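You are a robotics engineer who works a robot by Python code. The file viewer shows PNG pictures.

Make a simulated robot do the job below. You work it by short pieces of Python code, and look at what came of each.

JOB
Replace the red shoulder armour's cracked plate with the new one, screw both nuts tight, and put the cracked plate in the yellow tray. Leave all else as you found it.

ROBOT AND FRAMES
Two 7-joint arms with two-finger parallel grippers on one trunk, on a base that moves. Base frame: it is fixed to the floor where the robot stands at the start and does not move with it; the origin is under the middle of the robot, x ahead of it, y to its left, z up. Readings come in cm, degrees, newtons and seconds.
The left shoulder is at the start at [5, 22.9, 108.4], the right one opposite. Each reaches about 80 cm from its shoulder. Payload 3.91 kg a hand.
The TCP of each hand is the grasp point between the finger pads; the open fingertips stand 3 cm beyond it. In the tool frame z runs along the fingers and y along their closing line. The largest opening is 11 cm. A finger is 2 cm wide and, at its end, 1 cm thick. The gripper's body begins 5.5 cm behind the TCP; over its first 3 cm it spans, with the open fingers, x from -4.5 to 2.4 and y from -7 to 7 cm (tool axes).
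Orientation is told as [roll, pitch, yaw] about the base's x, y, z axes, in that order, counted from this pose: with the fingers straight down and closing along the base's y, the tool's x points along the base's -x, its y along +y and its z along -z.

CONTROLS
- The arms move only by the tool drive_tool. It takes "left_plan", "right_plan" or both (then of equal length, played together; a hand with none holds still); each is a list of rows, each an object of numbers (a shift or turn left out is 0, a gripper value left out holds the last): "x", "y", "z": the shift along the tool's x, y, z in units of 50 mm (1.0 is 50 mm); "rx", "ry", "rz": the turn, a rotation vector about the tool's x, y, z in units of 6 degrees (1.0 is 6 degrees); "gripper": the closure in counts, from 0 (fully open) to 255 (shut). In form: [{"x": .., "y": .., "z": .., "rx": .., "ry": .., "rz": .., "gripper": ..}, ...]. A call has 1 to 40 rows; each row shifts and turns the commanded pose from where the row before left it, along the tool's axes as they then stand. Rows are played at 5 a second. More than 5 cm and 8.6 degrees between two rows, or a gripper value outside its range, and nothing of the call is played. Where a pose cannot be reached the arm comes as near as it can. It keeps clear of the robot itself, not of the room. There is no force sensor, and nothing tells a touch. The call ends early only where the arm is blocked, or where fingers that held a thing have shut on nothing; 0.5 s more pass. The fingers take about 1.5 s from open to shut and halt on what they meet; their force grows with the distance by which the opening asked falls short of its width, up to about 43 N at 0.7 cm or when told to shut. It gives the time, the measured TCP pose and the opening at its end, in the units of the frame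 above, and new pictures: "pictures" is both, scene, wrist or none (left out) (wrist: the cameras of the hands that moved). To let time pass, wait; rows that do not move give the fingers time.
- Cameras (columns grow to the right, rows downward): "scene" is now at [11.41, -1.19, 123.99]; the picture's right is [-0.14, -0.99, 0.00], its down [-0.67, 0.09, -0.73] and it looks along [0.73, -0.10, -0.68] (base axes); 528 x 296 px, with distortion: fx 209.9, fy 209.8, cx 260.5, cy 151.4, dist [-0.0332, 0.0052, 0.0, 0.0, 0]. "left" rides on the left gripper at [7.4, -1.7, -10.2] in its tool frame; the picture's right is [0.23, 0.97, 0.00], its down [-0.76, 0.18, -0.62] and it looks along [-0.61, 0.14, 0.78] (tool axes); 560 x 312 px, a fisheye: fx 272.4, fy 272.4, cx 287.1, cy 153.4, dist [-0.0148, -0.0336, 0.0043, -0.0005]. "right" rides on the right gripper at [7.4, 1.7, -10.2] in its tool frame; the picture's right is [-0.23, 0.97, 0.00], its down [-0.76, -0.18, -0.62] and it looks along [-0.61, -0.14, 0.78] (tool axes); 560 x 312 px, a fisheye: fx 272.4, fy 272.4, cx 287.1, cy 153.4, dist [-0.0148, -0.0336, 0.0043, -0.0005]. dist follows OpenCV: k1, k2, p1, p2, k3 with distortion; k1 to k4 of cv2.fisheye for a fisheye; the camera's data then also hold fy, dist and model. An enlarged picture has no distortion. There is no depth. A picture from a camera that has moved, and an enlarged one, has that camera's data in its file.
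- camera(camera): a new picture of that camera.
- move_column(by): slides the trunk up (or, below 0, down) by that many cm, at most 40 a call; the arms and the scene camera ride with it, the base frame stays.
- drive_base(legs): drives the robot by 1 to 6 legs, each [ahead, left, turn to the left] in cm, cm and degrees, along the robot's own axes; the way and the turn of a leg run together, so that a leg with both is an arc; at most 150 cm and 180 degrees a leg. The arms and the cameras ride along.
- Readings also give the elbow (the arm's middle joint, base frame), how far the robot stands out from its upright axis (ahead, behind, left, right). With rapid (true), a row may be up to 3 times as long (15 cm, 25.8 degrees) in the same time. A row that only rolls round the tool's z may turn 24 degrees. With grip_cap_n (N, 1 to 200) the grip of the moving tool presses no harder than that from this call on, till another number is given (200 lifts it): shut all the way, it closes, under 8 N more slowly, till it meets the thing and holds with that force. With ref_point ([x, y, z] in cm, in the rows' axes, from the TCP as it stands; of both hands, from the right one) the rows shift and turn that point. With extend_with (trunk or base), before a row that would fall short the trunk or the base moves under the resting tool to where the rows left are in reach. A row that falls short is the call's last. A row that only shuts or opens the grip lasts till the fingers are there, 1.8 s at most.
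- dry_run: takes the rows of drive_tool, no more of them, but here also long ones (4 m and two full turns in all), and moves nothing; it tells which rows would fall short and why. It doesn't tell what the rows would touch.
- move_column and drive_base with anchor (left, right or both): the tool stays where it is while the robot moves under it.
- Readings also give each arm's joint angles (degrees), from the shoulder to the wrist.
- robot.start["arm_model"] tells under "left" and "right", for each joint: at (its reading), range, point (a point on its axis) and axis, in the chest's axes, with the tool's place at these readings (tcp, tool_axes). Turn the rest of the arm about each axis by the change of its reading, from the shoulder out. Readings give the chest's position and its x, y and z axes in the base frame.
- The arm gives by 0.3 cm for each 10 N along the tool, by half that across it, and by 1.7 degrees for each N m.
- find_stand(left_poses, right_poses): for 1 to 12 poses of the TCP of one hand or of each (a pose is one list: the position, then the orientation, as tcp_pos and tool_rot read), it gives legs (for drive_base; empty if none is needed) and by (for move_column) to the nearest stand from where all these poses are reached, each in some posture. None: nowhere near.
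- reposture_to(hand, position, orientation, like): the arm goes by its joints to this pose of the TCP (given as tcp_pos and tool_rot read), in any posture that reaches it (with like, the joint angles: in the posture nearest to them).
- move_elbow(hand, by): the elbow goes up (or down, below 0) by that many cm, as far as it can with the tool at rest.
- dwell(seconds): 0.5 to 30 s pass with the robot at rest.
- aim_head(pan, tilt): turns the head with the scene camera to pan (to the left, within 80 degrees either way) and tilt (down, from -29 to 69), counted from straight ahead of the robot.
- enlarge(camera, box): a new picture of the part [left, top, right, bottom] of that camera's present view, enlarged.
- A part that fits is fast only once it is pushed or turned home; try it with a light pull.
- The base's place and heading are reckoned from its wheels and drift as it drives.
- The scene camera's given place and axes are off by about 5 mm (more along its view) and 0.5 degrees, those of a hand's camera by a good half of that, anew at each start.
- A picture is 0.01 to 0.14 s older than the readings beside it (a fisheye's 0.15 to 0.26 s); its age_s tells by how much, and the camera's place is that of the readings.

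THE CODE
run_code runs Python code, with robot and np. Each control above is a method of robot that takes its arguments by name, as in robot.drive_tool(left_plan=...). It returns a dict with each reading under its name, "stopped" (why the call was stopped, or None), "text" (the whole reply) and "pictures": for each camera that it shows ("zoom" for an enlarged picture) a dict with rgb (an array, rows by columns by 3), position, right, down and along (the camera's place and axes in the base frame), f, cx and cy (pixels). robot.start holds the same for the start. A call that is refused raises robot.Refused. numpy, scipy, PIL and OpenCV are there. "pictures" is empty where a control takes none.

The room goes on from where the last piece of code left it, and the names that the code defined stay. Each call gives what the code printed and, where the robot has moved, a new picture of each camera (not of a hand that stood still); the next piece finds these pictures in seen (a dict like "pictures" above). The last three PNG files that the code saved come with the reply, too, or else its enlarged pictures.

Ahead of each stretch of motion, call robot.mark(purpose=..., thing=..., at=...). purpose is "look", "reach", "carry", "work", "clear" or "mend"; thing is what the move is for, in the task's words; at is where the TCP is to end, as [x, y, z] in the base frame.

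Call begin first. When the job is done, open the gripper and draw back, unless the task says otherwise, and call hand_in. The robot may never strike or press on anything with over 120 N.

Request:
begin()

```text
The code runs in /workdir/runs/start0.
time_s: 0.0
left_tcp_pos: [40.56, 9.02, 103.0]
left_tool_rot: [0.1, -0.1, -0.1]
left_finger_gap: 11.0
left_joint angles: [95.6, 28.8, -71.5, 104.2, -79.5, 109.2, -102.0]
left_elbow: [32.85, 36.12, 111.82]
right_tcp_pos: [32.24, -14.16, 104.91]
right_tool_rot: [0.0, 0.0, 0.0]
right_finger_gap: 10.99
right_joint angles: [92.5, 39.0, -59.5, 123.2, -69.3, 115.2, -90.5]
right_elbow: [30.26, -40.86, 110.71]
trunk travel left (down, up): [-30.4, 19.9]
robot x, y, heading: [0.08, -0.15, -0.1]
stands out: [45.2, 29.5, 42.6, 48.0]
chest position: [0.02, 0.0, 108.33]
chest axes: [[1.0, 0.0, 0.0], [0.0, 1.0, 0.0], [0.0, 0.0, 1.0]]
head pan, tilt: [-8.0, 42.8]
at 0 s; pictures: scene, right, left
```

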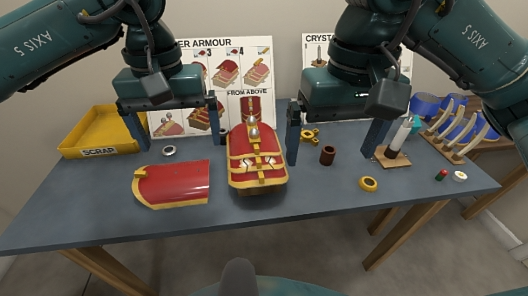

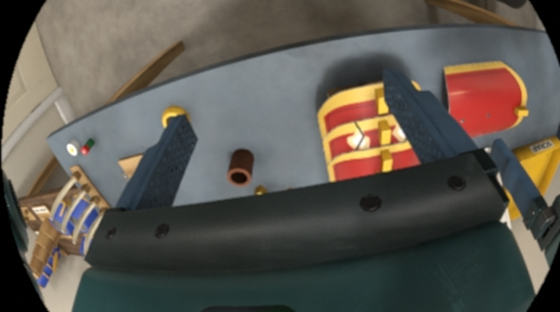

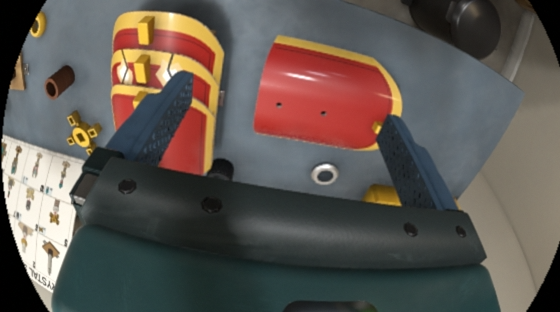

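```python
from PIL import Image
import cv2
print(robot.start.keys())
print(robot.start["arm_model"])
def save(p,name,s=1):
    im=Image.fromarray(np.asarray(p['rgb']).astype('uint8'))
    if s!=1: im=im.resize((int(im.width*s),int(im.height*s)),Image.LANCZOS)
    im.save(name)
r=robot.enlarge(camera='scene',box=[140,30,290,140]); z=r['pictures']['zoom']; print(z['rgb'].shape,{k:v for k,v in z.items() if k!='rgb'}); save(z,'a.png')
r=robot.enlarge(camera='scene',box=[210,105,310,205]); z2=r['pictures']['zoom']; save(z2,'b.png');print(z2['rgb'].shape,{k:v for k,v in z2.items() if k!='rgb'})
r=robot.enlarge(camera='scene',box=[50,90,230,220]); z3=r['pictures']['zoom']; save(z3,'c.png')
```

```text
dict_keys(['stopped', 'text', 'time_s', 'left_tcp_pos', 'left_tool_rot', 'left_finger_gap', 'left_joint angles', 'left_elbow', 'right_tcp_pos', 'right_tool_rot', 'right_finger_gap', 'right_joint angles', 'right_elbow', 'trunk travel left (down, up)', 'robot x, y, heading', 'stands out', 'chest position', 'chest axes', 'head pan, tilt', 'pictures', 'arm_model'])
{'left': {'at': [95.63, 28.85, -71.49, 104.25, -79.5, 109.19, -102.0], 'range': [[-66.0, 170.0], [-23.0, 147.0], [-147.0, 147.0], [2.0, 144.0], [-164.0, 164.0], [-115.0, 115.0], [-172.0, 172.0]], 'point': [[5.0, 16.46, 0.0], [5.0, 22.9, 0.0], [13.11, 27.39, 0.8], [32.87, 36.2, 3.39], [36.66, 27.85, 6.88], [40.67, 9.01, 13.59], [40.67, 9.01, 8.09]], 'axis': [[0.0, -1.0, 0.0], [-0.0981, 0.0, 0.9952], [-0.8717, -0.4825, -0.0859], [0.2455, -0.2781, -0.9287], [-0.1967, 0.9238, -0.3286], [0.9781, 0.2082, -0.0001], [0.0001, 0.0, 1.0]], 'slides': [False, False, False, False, False, False, False], 'tcp': [40.67, 9.01, -5.41], 'tool_axes': [[-1.0, -0.0003, 0.0001], [-0.0003, 1.0, 0.0], [-0.0001, 0.0, -1.0]]}, 'right': {'at': [92.55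, 38.97, -59.52, 123.21, -69.3, 115.16, -90.52], 'range': [[-66.0, 170.0], [-23.0, 147.0], [-147.0, 147.0], [2.0, 144.0], [-164.0, 164.0], [-115.0, 115.0], [-172.0, 172.0]], 'point': [[5.0, -16.46, 0.0], [5.0, -22.9, 0.0], [12.22, -28.75, 0.32], [30.12, -41.06, 2.13], [32.07, -32.69, 6.86], [32.25, -14.22, 15.53], [32.25, -14.22, 10.03]], 'axis': [[0.0, -1.0, 0.0], [0.0445, 0.0, -0.999], [0.7767, -0.6289, 0.0346], [-0.357, -0.3944, 0.8467], [0.0088, 0.905, 0.4252], [-1.0, 0.0096, 0.0002], [-0.0002, 0.0001, -1.0]], 'slides': [False, False, False, False, False, False, False], 'tcp': [32.24, -14.22, -3.47], 'tool_axes': [[-1.0, 0.0004, 0.0002], [0.0004, 1.0, 0.0001], [-0.0002, 0.0001, -1.0]]}}
(296, 528, 3) {'position': array([ 11.41,  -1.19, 123.99]), 'right': array([-0.1385, -0.9904,  0.    ]), 'down': array([-0.6728,  0.0941, -0.7338]), 'along': array([ 0.7267, -0.1016, -0.6794]), 'f': 552.2, 'cx': 386.5, 'cy': 326.2, 'age_s': 0.015}
(296, 528, 3) {'position': array([ 11.41,  -1.19, 123.99]), 'right': array([-0.1385, -0.9904,  0.    ]), 'down': array([-0.6728,  0.0941, -0.7338]), 'along': array([ 0.7267, -0.1016, -0.6794]), 'f': 618.9, 'cx': 265.4, 'cy': 137.3, 'age_s': 0.015}
at 0 s; pictures: a.png, b.png, c.png
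```

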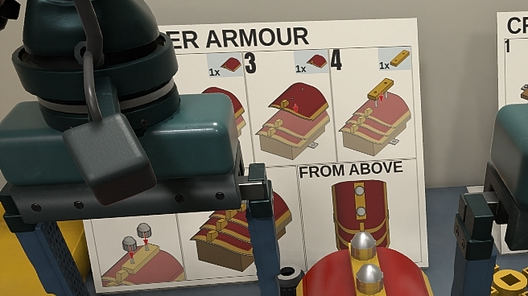

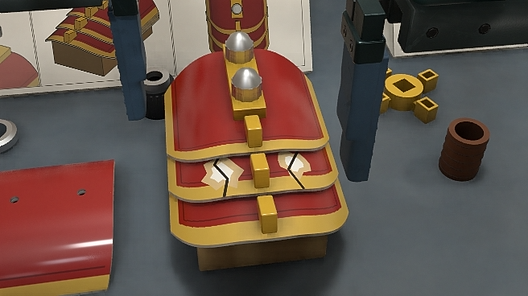

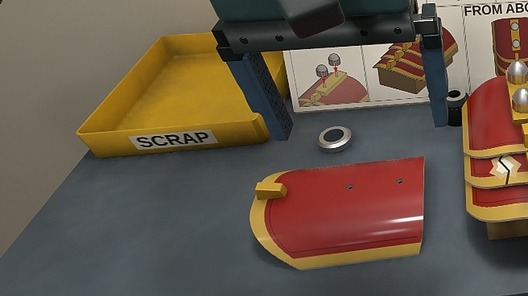

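```python
def zoom(cam,box,name,s=2):
    r=robot.enlarge(camera=cam,box=box); z=r['pictures']['zoom']; save(z,name,s); return z
za=zoom('scene',[225,110,290,200],'a.png')
zb=zoom('scene',[190,35,280,95],'b.png')
zc=zoom('scene',[145,85,280,145],'c.png')
print(robot.start['pictures']['left'].keys())
for k,p in robot.start['pictures'].items(): print(k,{a:b for a,b in p.items() if a!='rgb'})
```

```text
dict_keys(['position', 'right', 'down', 'along', 'f', 'cx', 'cy', 'fy', 'dist', 'model', 'age_s', 'rgb'])
scene {'position': array([ 11.41,  -1.19, 123.99]), 'right': array([-0.1385, -0.9904,  0.    ]), 'down': array([-0.6728,  0.0941, -0.7338]), 'along': array([ 0.7267, -0.1016, -0.6794]), 'f': 209.9, 'cx': 260.5, 'cy': 151.4, 'fy': 209.8, 'dist': array([-0.0332,  0.0052,  0.    ,  0.    ,  0.    ]), 'model': 'radial', 'age_s': 0.015}
right {'position': array([ 24.94, -12.5 , 115.14]), 'right': array([2.261e-01, 9.740e-01, 6.000e-04]), 'down': array([ 0.7619, -0.1773,  0.623 ]), 'along': array([ 0.607 , -0.1404, -0.7822]), 'f': 272.4, 'cx': 287.1, 'cy': 153.4, 'fy': 272.4, 'dist': array([-0.0148, -0.0336,  0.0043, -0.0005]), 'model': 'fisheye', 'age_s': 0.182}
left {'position': array([ 33.21,   7.23, 113.18]), 'right': array([-2.288e-01,  9.735e-01, -3.000e-04]), 'down': array([0.7609, 0.1791, 0.6237]), 'along': array([ 0.6072,  0.1425, -0.7816]), 'f': 272.4, 'cx': 287.1, 'cy': 153.4, 'fy': 272.4, 'dist': array([-0.0148, -0.0336,  0.0043, -0.0005]), 'model': 'fisheye', 'age_s': 0.184}
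at 0 s; pictures: a.png, b.png, c.png
```

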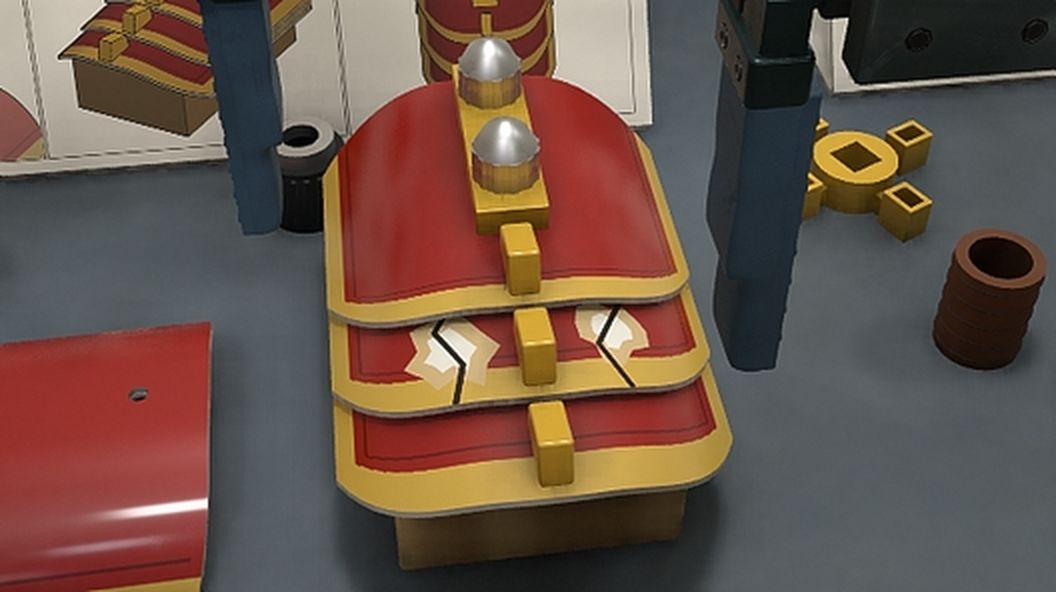

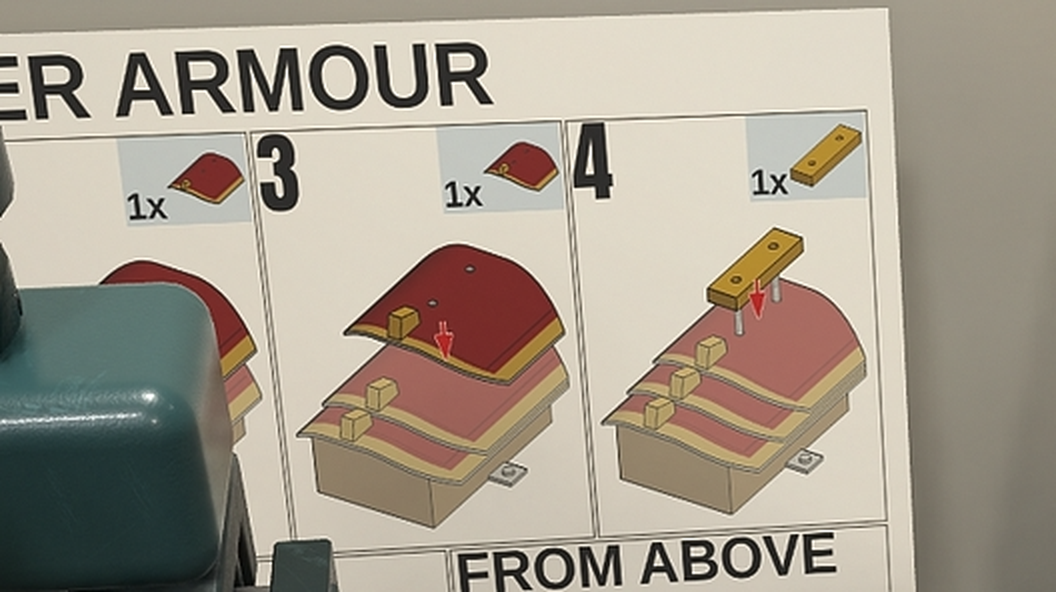

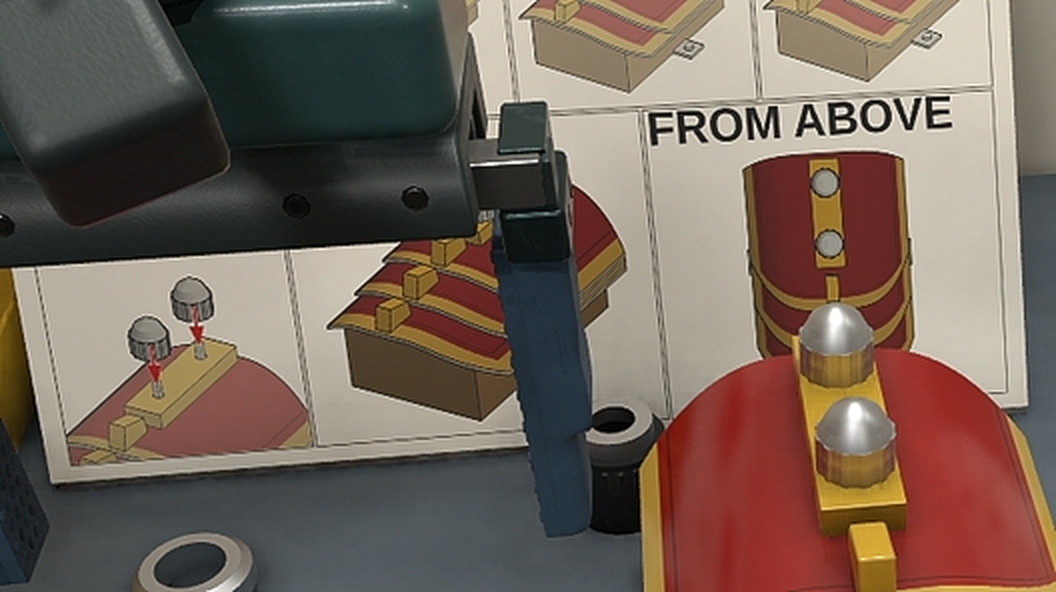

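```python
zl1=zoom('left',[90,0,250,180],'a.png')
zl2=zoom('left',[240,20,420,170],'b.png')
zr1=zoom('right',[300,40,540,190],'c.png')
for z in (zl1,zl2,zr1): print({a:b for a,b in z.items() if a!='rgb'}, z['rgb'].shape)
```

```text
{'position': array([ 33.21,   7.23, 113.18]), 'right': array([-2.288e-01,  9.735e-01, -3.000e-04]), 'down': array([0.7609, 0.1791, 0.6237]), 'along': array([ 0.6072,  0.1425, -0.7816]), 'f': 566.9, 'cx': 633.9, 'cy': 490.2, 'age_s': 0.184} (560, 560, 3)
{'position': array([ 33.21,   7.23, 113.18]), 'right': array([-2.288e-01,  9.735e-01, -3.000e-04]), 'down': array([0.7609, 0.1791, 0.6237]), 'along': array([ 0.6072,  0.1425, -0.7816]), 'f': 710.6, 'cx': 136.1, 'cy': 468.9, 'age_s': 0.184} (560, 560, 3)
{'position': array([ 24.94, -12.5 , 115.14]), 'right': array([2.261e-01, 9.740e-01, 6.000e-04]), 'down': array([ 0.7619, -0.1773,  0.623 ]), 'along': array([ 0.607 , -0.1404, -0.7822]), 'f': 338.4, 'cx': -16.3, 'cy': 372.9, 'age_s': 0.182} (560, 560, 3)
at 0 s; pictures: a.png, b.png, c.png
```

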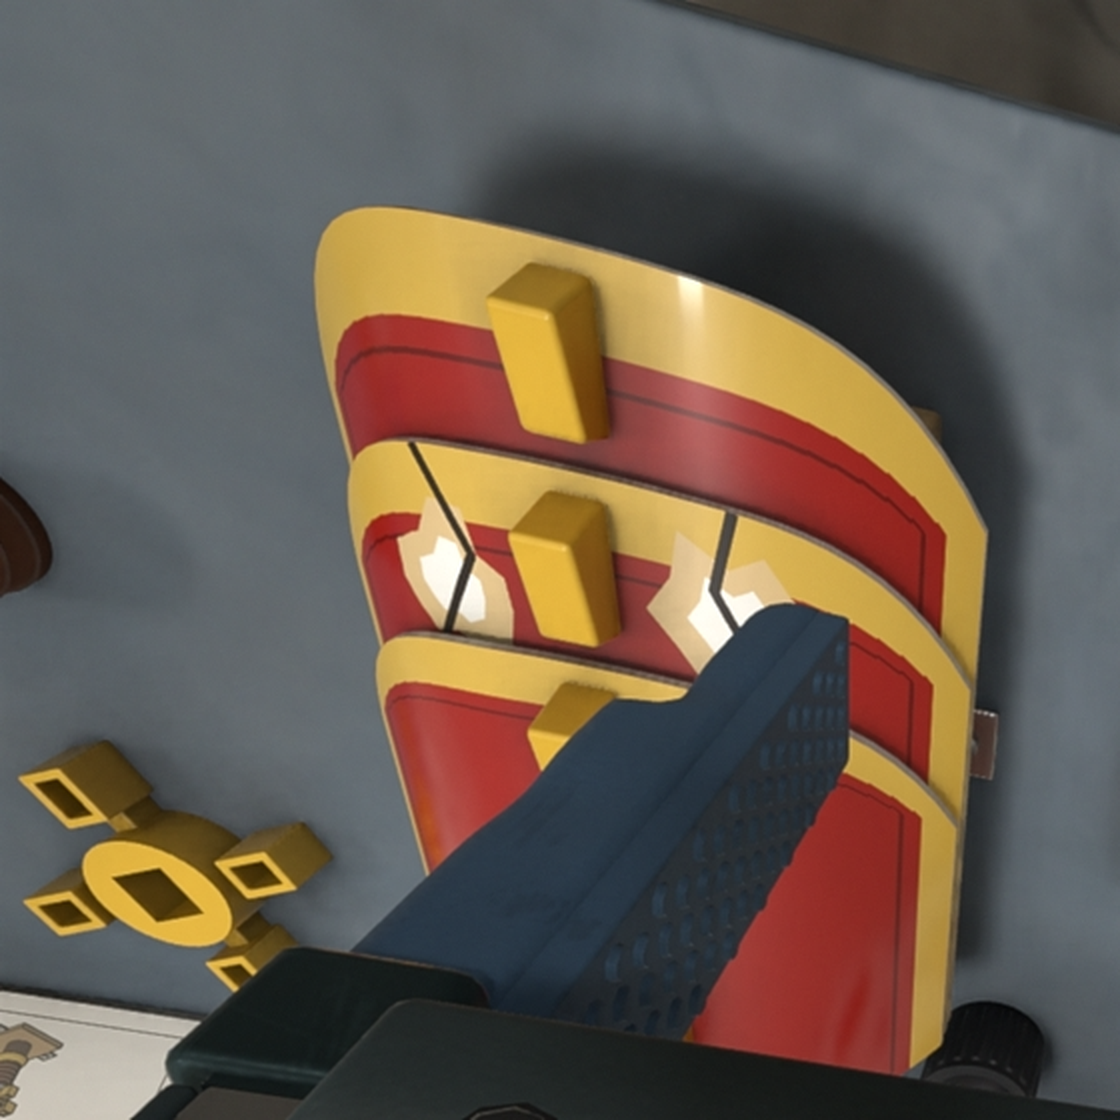

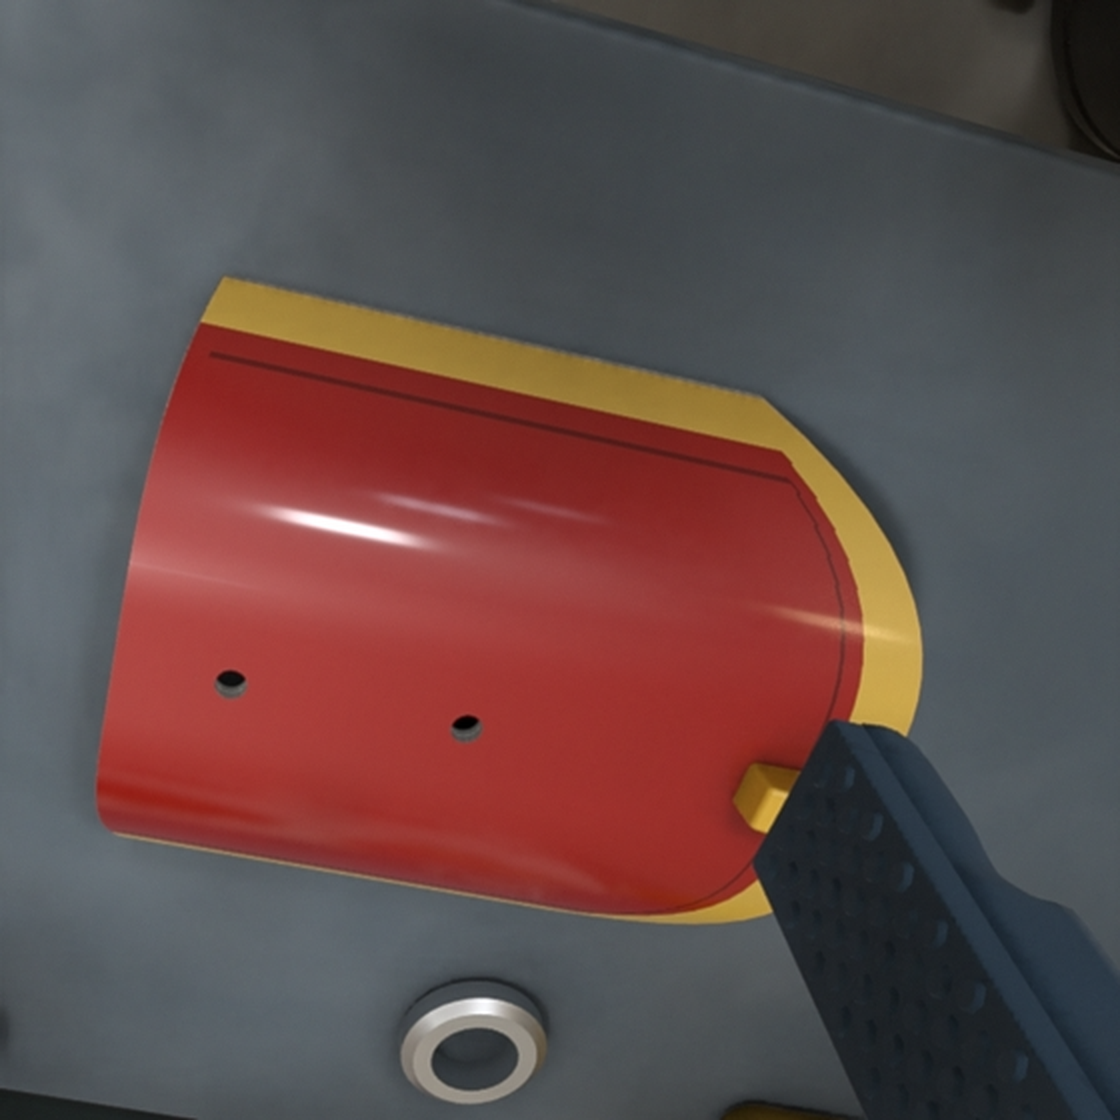

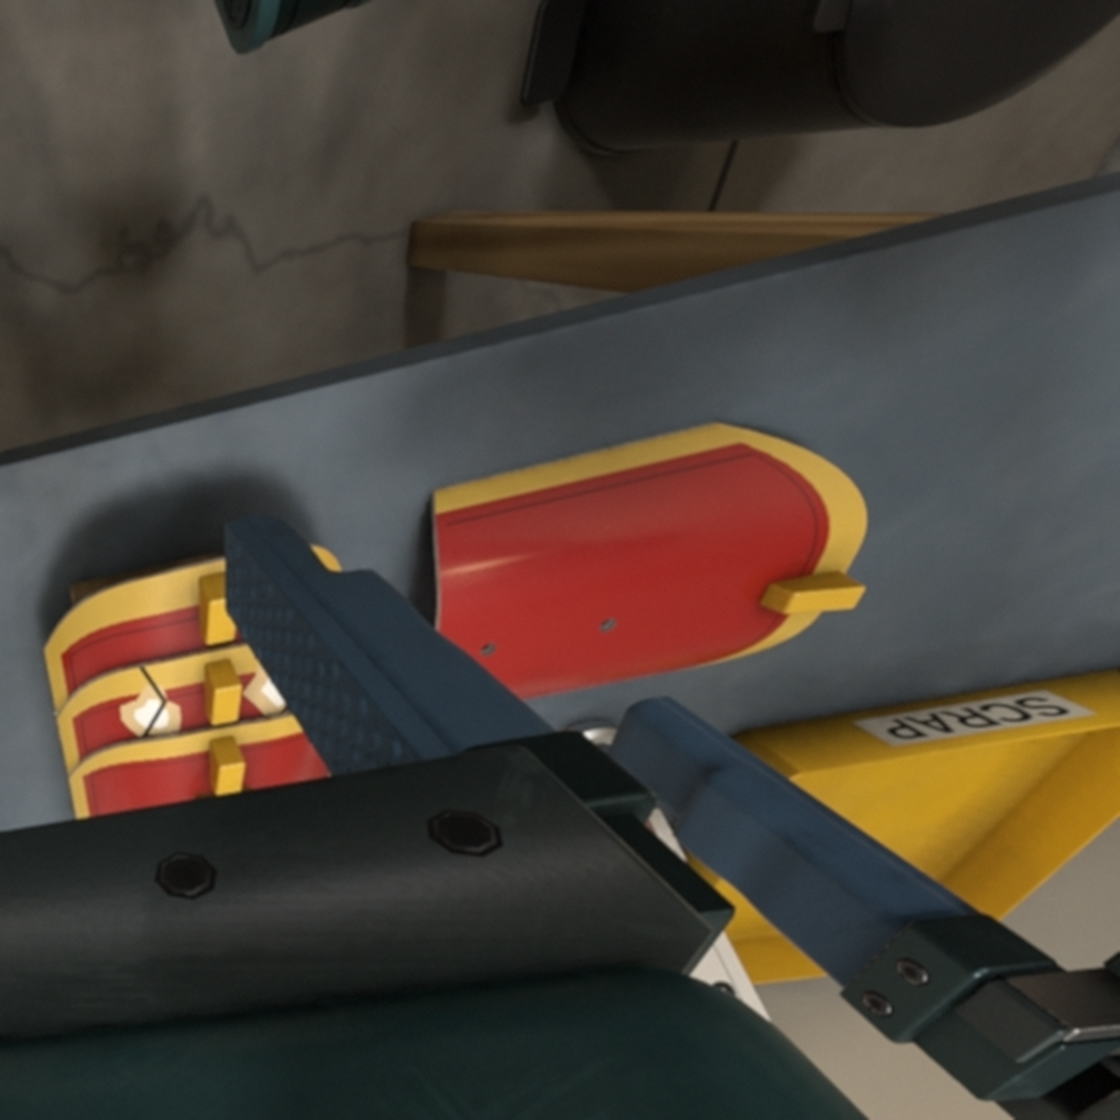

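```python
def ray(z,u,v,s=2):
    u=(u+0.5)/s-0.5; v=(v+0.5)/s-0.5
    d=z['along']+z['right']*(u-z['cx'])/z['f']+z['down']*(v-z['cy'])/z['f']
    return np.array(z['position'],float), d/np.linalg.norm(d)
def proj(z,P,s=2):
    d=np.array(P,float)-z['position']; w=d@z['along']
    u=z['cx']+z['f']*(d@z['right'])/w; v=z['cy']+z['f']*(d@z['down'])/w
    return np.array([(u+0.5)*s-0.5,(v+0.5)*s-0.5])
def tri(*rays):
    A=np.zeros((3,3));b=np.zeros(3)
    for o,d in rays:
        M=np.eye(3)-np.outer(d,d);A+=M;b+=M@o
    P=np.linalg.solve(A,b)
    e=[np.linalg.norm(np.cross(P-o,d)) for o,d in rays]
    return P.round(2),np.round(e,2)
def atz(r,z):
    o,d=r; return (o+d*(z-o[2])/d[2]).round(2)
zs_new=zoom('scene',[125,155,213,210],'a.png')
zs_top=zoom('scene',[225,110,290,160],'b.png')
zs_low=zoom('scene',[225,145,290,197],'c.png')
for z in (zs_new,zs_top,zs_low): print(z['f'],z['cx'],z['cy'])
```

```text
1111.3 754.2 -19.0
1238.9 281.7 245.1
1193.2 281.0 36.1
at 0 s; pictures: a.png, b.png, c.png
```

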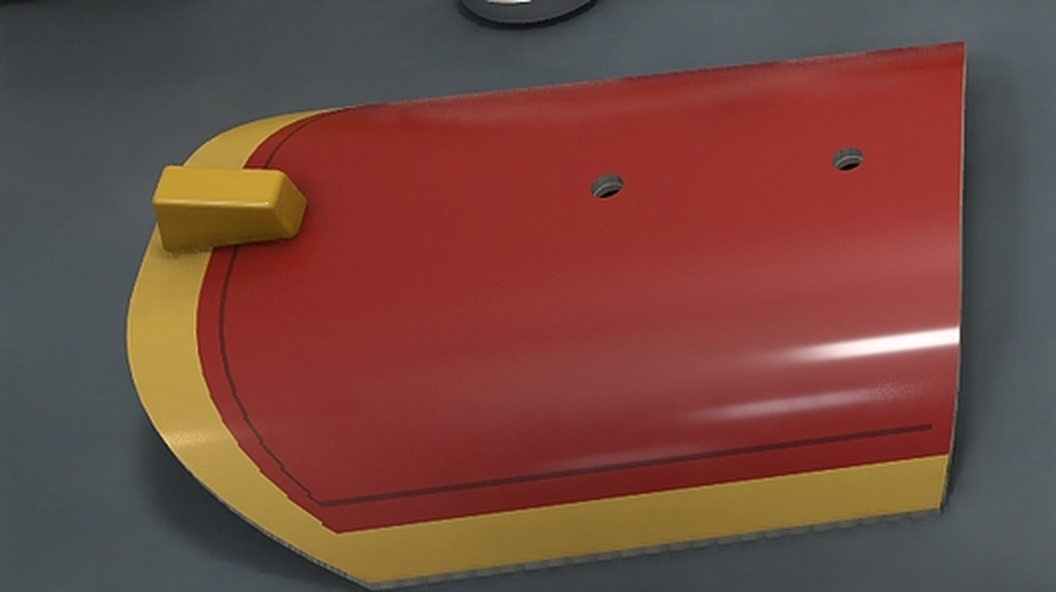

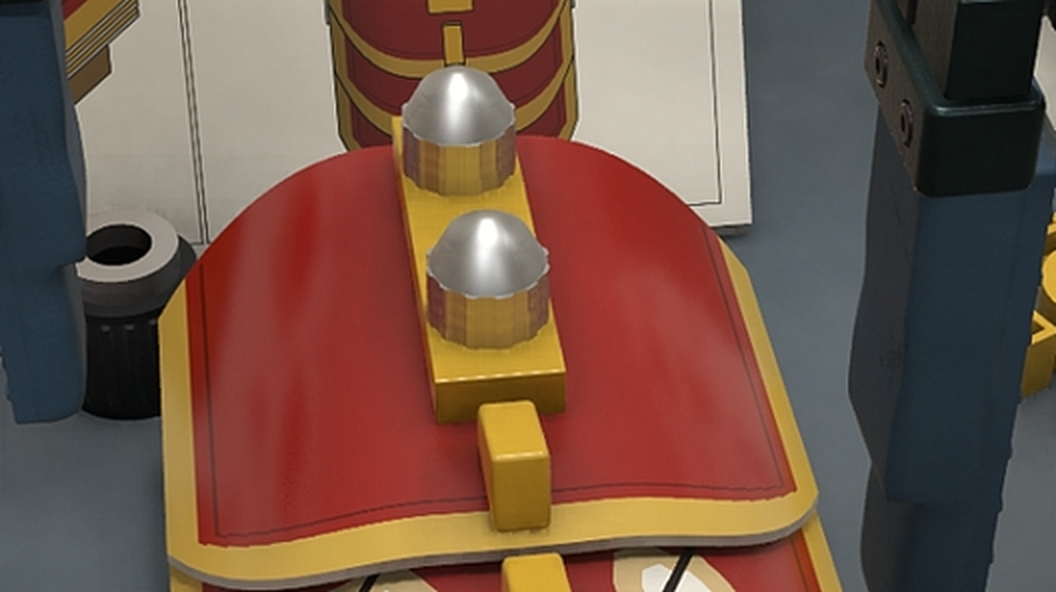

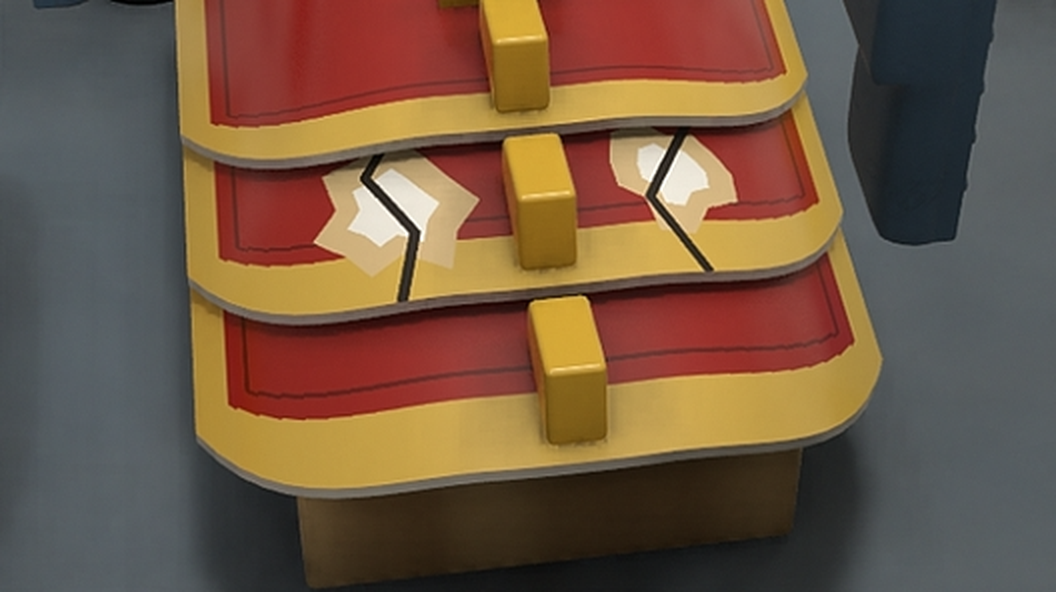

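```python
print('hole far-from-tab',tri(ray(zs_new,848,158),ray(zl2,231,684),ray(zr1,488,649)))
print('hole near tab',tri(ray(zs_new,607,186),ray(zl2,466,728),ray(zr1,608,625)))
print('corner',tri(ray(zs_new,941,511),ray(zl2,225,277),ray(zr1,433,491)))
print('corner2',tri(ray(zs_new,372,587),ray(zl2,762,396),ray(zr1,716,422)))
print('red corner2',tri(ray(zs_new,338,532),ray(zl2,782,451),ray(zr1,741,444)))
print('crack bottom L',tri(ray(zs_low,403,300),ray(zl1,730,513)))
print('crack bottom R',tri(ray(zs_low,710,270),ray(zl1,411,443),ray(zr1,143,668)))
print('crack kink L',tri(ray(zs_low,415,233),ray(zl1,716,593)))
print('crack kink R',tri(ray(zs_low,650,195),ray(zl1,471,556),ray(zr1,164,699)))
print('low tab top front R',tri(ray(zs_low,605,367),ray(zl1,489,297)))
print('low tab top front L',tri(ray(zs_low,546,371),ray(zl1,549,314)))
print('low tab top back L',tri(ray(zs_low,530,299),ray(zl1,584,442)))
print('low tab top back R',tri(ray(zs_low,586,295),ray(zl1,527,427)))
print('low tab bot front L',tri(ray(zs_low,548,444),ray(zl1,592,275)))
print('mid tab top front R',tri(ray(zs_low,574,193),ray(zl1,510,534)))
print('mid tab top front L',tri(ray(zs_low,517,197),ray(zl1,566,548)))
print('mid tab top back L',tri(ray(zs_low,504,137),ray(zl1,597,646)))
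print('mid tab top back R',tri(ray(zs_low,557,134),ray(zl1,543,632)))
print('mid tab bot front L',tri(ray(zs_low,521,267),ray(zl1,606,505)))
print('top tab top front R',tri(ray(zs_low,547,37),ray(zl1,529,729)))
```

```text
hole far-from-tab (array([48.44,  9.59, 84.85]), array([0.3 , 0.24, 0.13]))
hole near tab (array([48.17, 14.99, 85.05]), array([0.26, 0.23, 0.14]))
corner (array([41.2 ,  7.8 , 80.64]), array([0.28, 0.25, 0.14]))
corner2 (array([40.68, 19.86, 81.09]), array([0.25, 0.23, 0.22]))
red corner2 (array([41.45, 20.36, 82.2 ]), array([0.23, 0.23, 0.18]))
crack bottom L (array([42.84, -2.26, 88.7 ]), array([0.24, 0.24]))
crack bottom R (array([42.88, -8.43, 88.62]), array([0.21, 0.18, 0.03]))
crack kink L (array([44.7 , -2.68, 88.61]), array([0.23, 0.23]))
crack kink R (array([44.89, -7.58, 88.76]), array([0.24, 0.13, 0.13]))
low tab top front R (array([39.5 , -5.75, 89.98]), array([0.26, 0.26]))
low tab top front L (array([39.48, -4.66, 90.1 ]), array([0.23, 0.23]))
low tab top back L (array([41.81, -4.66, 89.47]), array([0.24, 0.24]))
low tab top back R (array([41.82, -5.75, 89.4 ]), array([0.25, 0.25]))
low tab bot front L (array([39.06, -4.61, 88.49]), array([0.25, 0.25]))
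mid tab top front R (array([43.56, -5.79, 90.47]), array([0.22, 0.22]))
mid tab top front L (array([43.52, -4.67, 90.59]), array([0.2, 0.2]))
mid tab top back L (array([45.86, -4.69, 89.93]), array([0.21, 0.21]))
mid tab top back R (array([45.81, -5.77, 89.91]), array([0.21, 0.21]))
mid tab bot front L (array([43.19, -4.66, 88.9 ]), array([0.24, 0.24]))
top tab top front R (array([47.6 , -5.82, 90.96]), array([0.22, 0.22]))
at 0 s; pictures: none, as the robot has not moved
```

```python
from PIL import ImageDraw
def projN(z,P):
    d=P-np.array(z['position']); w=d@z['along']; x=(d@z['right'])/w; y=(d@z['down'])/w
    if z.get('model')=='radial':
        k=z['dist']; r2=x*x+y*y; f=1+k[0]*r2+k[1]*r2*r2; x=x*f;y=y*f
    elif z.get('model')=='fisheye':
        k=z['dist']; r=np.sqrt(x*x+y*y)+1e-12; t=np.arctan(r); td=t*(1+k[0]*t**2+k[1]*t**4+k[2]*t**6+k[3]*t**8); x=x*td/r;y=y*td/r
    return z['cx']+z['f']*x, z['cy']+z.get('fy',z['f'])*y
def topview(z,h,xr,yr,ppc,step=5,name=None):
    xs=np.arange(xr[1],xr[0],-1/ppc); ys=np.arange(yr[1],yr[0],-1/ppc)
    Y,X=np.meshgrid(ys,xs); P=np.stack([X,Y,np.full_like(X,h)],-1)
    u,v=projN(z,P)
    im=cv2.remap(np.asarray(z['rgb']).astype('uint8'),u.astype('float32'),v.astype('float32'),cv2.INTER_CUBIC)
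    im=Image.fromarray(im); d=ImageDraw.Draw(im,'RGBA')
    if step:
        for x in np.arange(np.ceil(xr[0]/step)*step,xr[1],step):
            r=(xr[1]-x)*ppc; d.line([0,r,im.width,r],fill=(0,255,0,90)); d.text((2,r),f'{x:g}',fill=(0,255,0,255))
        for y in np.arange(np.ceil(yr[0]/step)*step,yr[1],step):
            c=(yr[1]-y)*ppc; d.line([c,0,c,im.height],fill=(0,255,0,90)); d.text((c+2,2),f'{y:g}',fill=(0,255,0,255))
    if name: im.save(name)
    return im
zfull=zoom('scene',[40,85,420,240],'c.png')
topview(zfull,80.7,(25,95),(-50,60),11,name='a.png')
ztray=zoom('scene',[50,95,160,165],'b.png')
def aty(r,y):
    o,d=r; return (o+d*(y-o[1])/d[1]).round(2)
for nm,u,v,h in [('newtab top front near',155,203,86.9),('newtab top front far',165,167,86.9),('back near',276,208,86.3),('back far',283,172,86.3),('bot back near',296,236,85.1),('bot front near',165,250,85.2)]:
    print(nm,atz(ray(zs_new,u,v),h))
print(tri(ray(zs_new,155,203),ray(zr1,864,584)),tri(ray(zs_new,276,208),ray(zr1,785,596),ray(zl2,775,800)))
for nm,u,v,h in [('bar bot L',438,421,89.0),('bar bot R',565,412,89.0),('bar top L',434,381,90.2),('bar top R',565,372,90.2),('bar top back L',393,118,90.2),('nut1 rim L',426,265,91.6),('nut1 rim R',550,260,91.6),('nut2 rim L',402,115,91.6),('nut2 rim R',516,113,91.6)]:
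    print(nm,atz(ray(zs_top,u,v),h))
```

```text
newtab top front near [47.5  23.83 86.9 ]
newtab top front far [48.58 23.93 86.9 ]
back near [47.55 21.52 86.3 ]
back far [48.65 21.65 86.3 ]
bot back near [47.76 21.57 85.1 ]
bot front near [47.65 24.33 85.2 ]
(array([46.87, 23.45, 87.25]), array([0.21, 0.21])) (array([47.93, 22.13, 85.71]), array([0.32, 0.21, 0.35]))
bar bot L [51.39 -4.05 89.  ]
bar bot R [51.3  -6.79 89.  ]
bar top L [51.3 -4.  90.2]
bar top R [51.21 -6.78 90.2 ]
bar top back L [61.14 -4.01 90.2 ]
nut1 rim L [53.48 -4.1  91.6 ]
nut1 rim R [53.29 -6.75 91.6 ]
nut2 rim L [59.17 -4.11 91.6 ]
nut2 rim R [58.89 -6.71 91.6 ]
at 0 s; pictures: c.png, a.png, b.png
```

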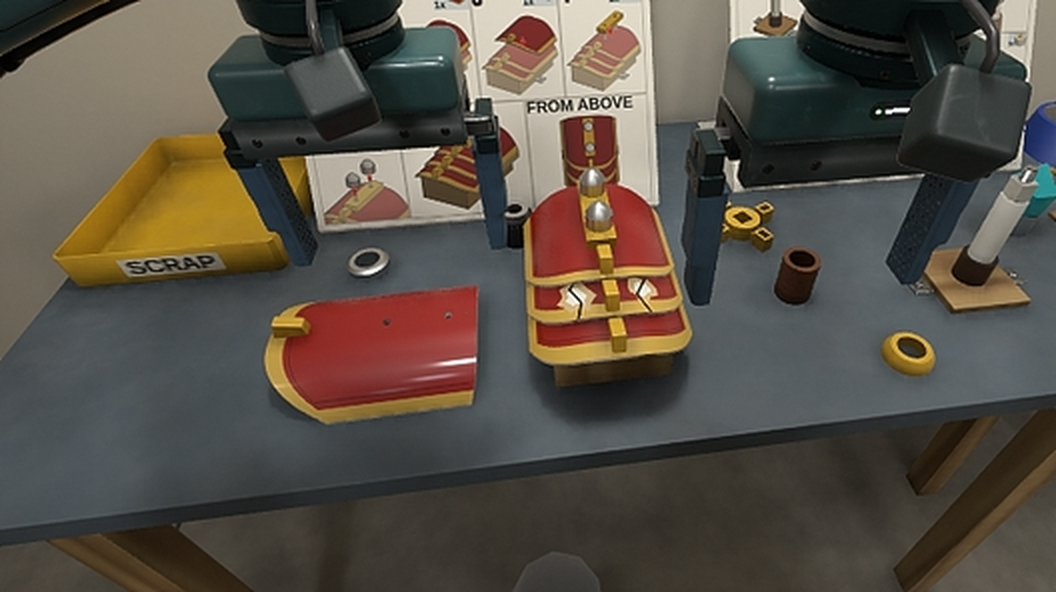

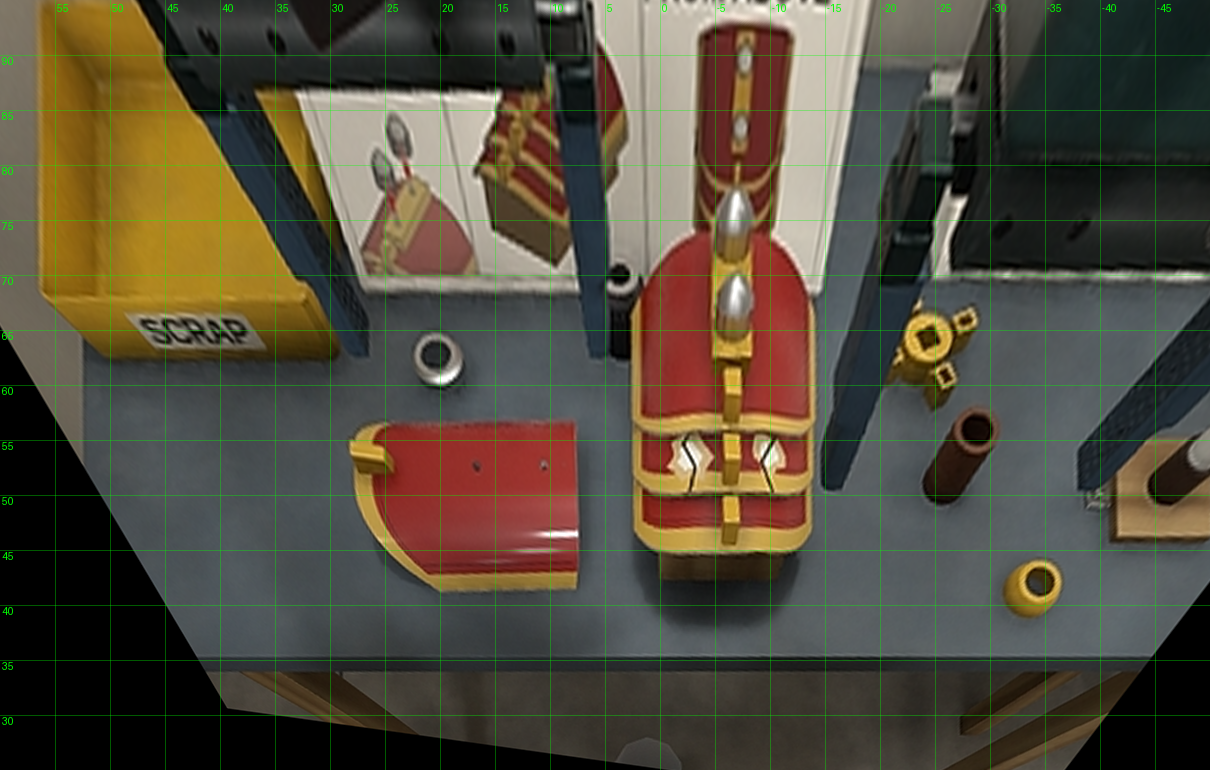

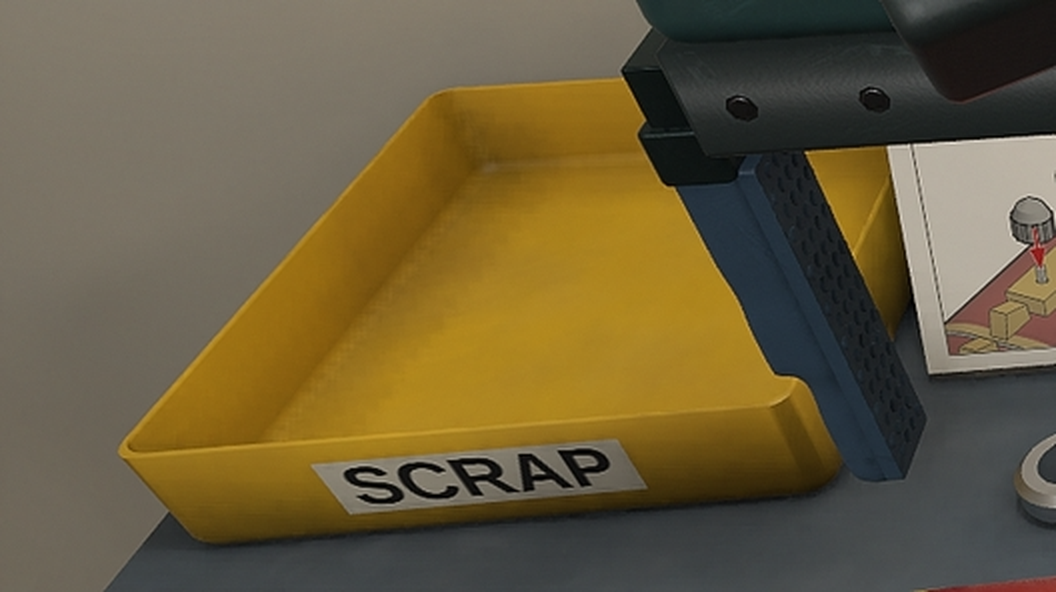

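```python
from scipy.spatial.transform import Rotation as Rot, Slerp
R0=np.diag([-1.,1,-1])
def RR(rpy): return Rot.from_euler('xyz',rpy,degrees=True).as_matrix()@R0
def rpy(R): return Rot.from_matrix(R@R0).as_euler('xyz',degrees=True)
print('card top right',aty(ray(zb,888,9),-14.6))
zs_gl=zoom('scene',[105,85,235,158],'a.png')
zl_g=zoom('left',[100,60,250,225],'b.png')
zl_g2=zoom('left',[360,100,500,250],'c.png')
r=robot.dry_run(right_plan=[dict(x=-21/5,y=9/5,z=5/5,rz=200/6)])
print(r['text'])
```

```text
card top right [ 81.98 -14.6  106.58]
every row is in reach
at 0 s; pictures: scene, a.png, b.png, c.png
```

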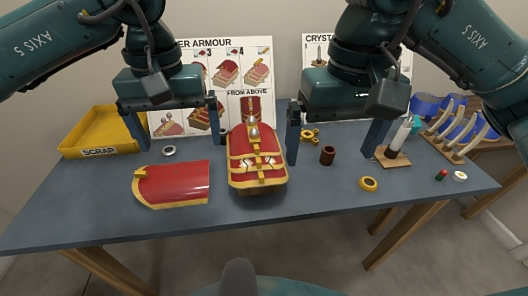

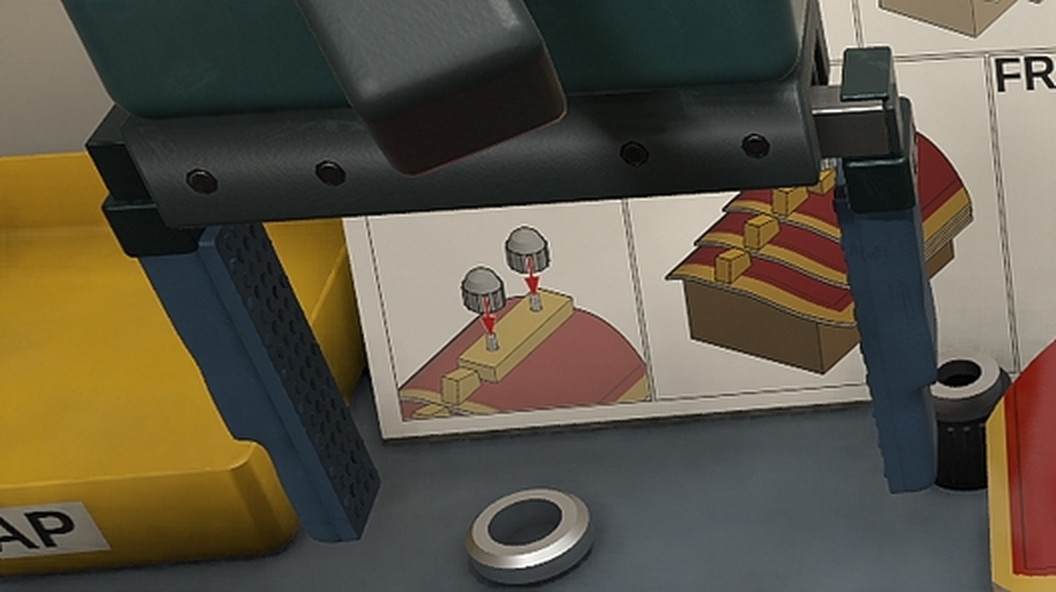

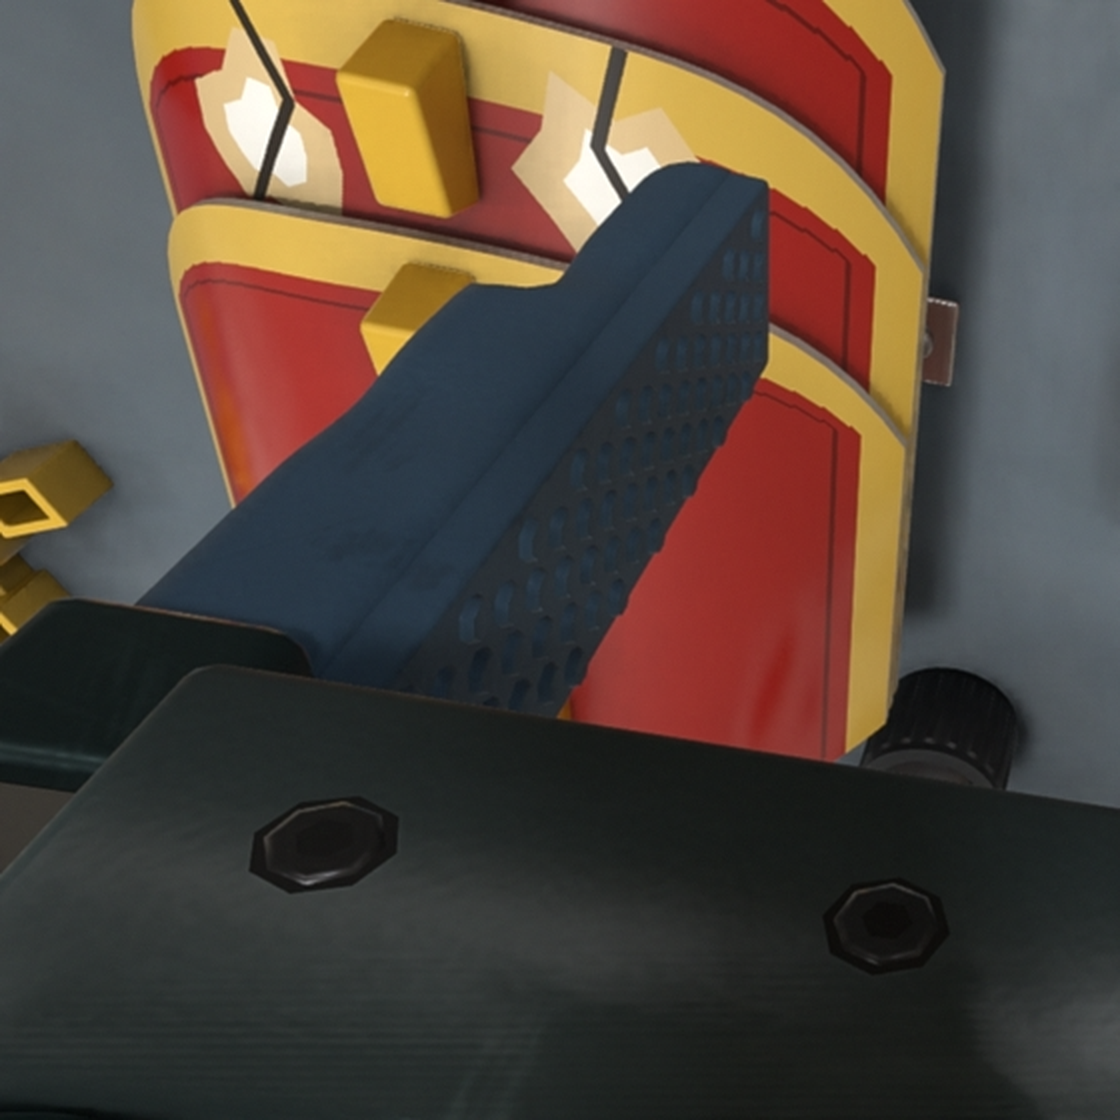

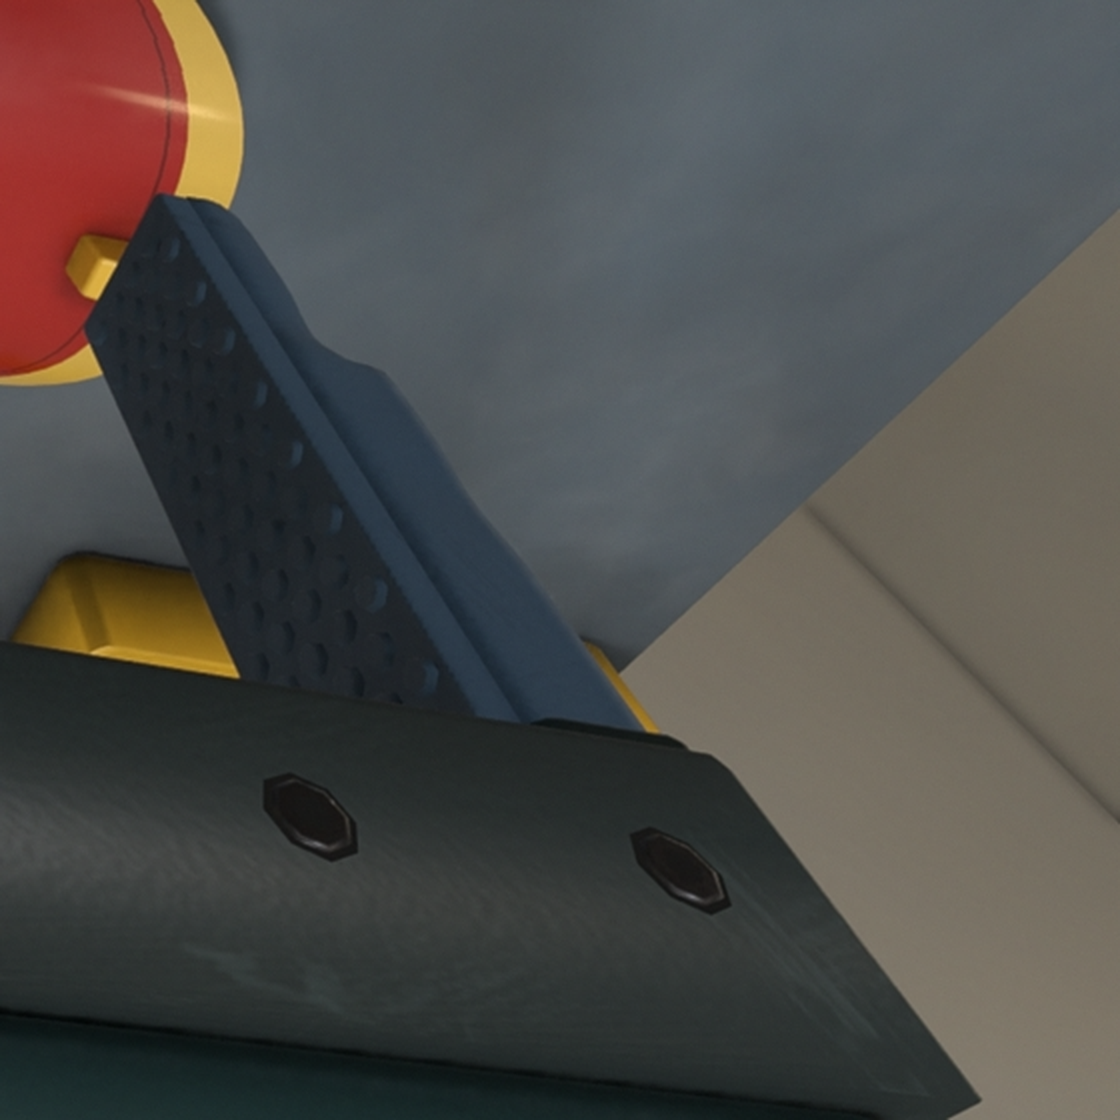

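```python
zs_gr=zoom('scene',[280,92,410,172],'a.png')
zr_g=zoom('right',[80,100,220,250],'b.png')
zr_g2=zoom('right',[335,60,485,225],'c.png')
```

```text
at 0 s; pictures: a.png, b.png, c.png
```

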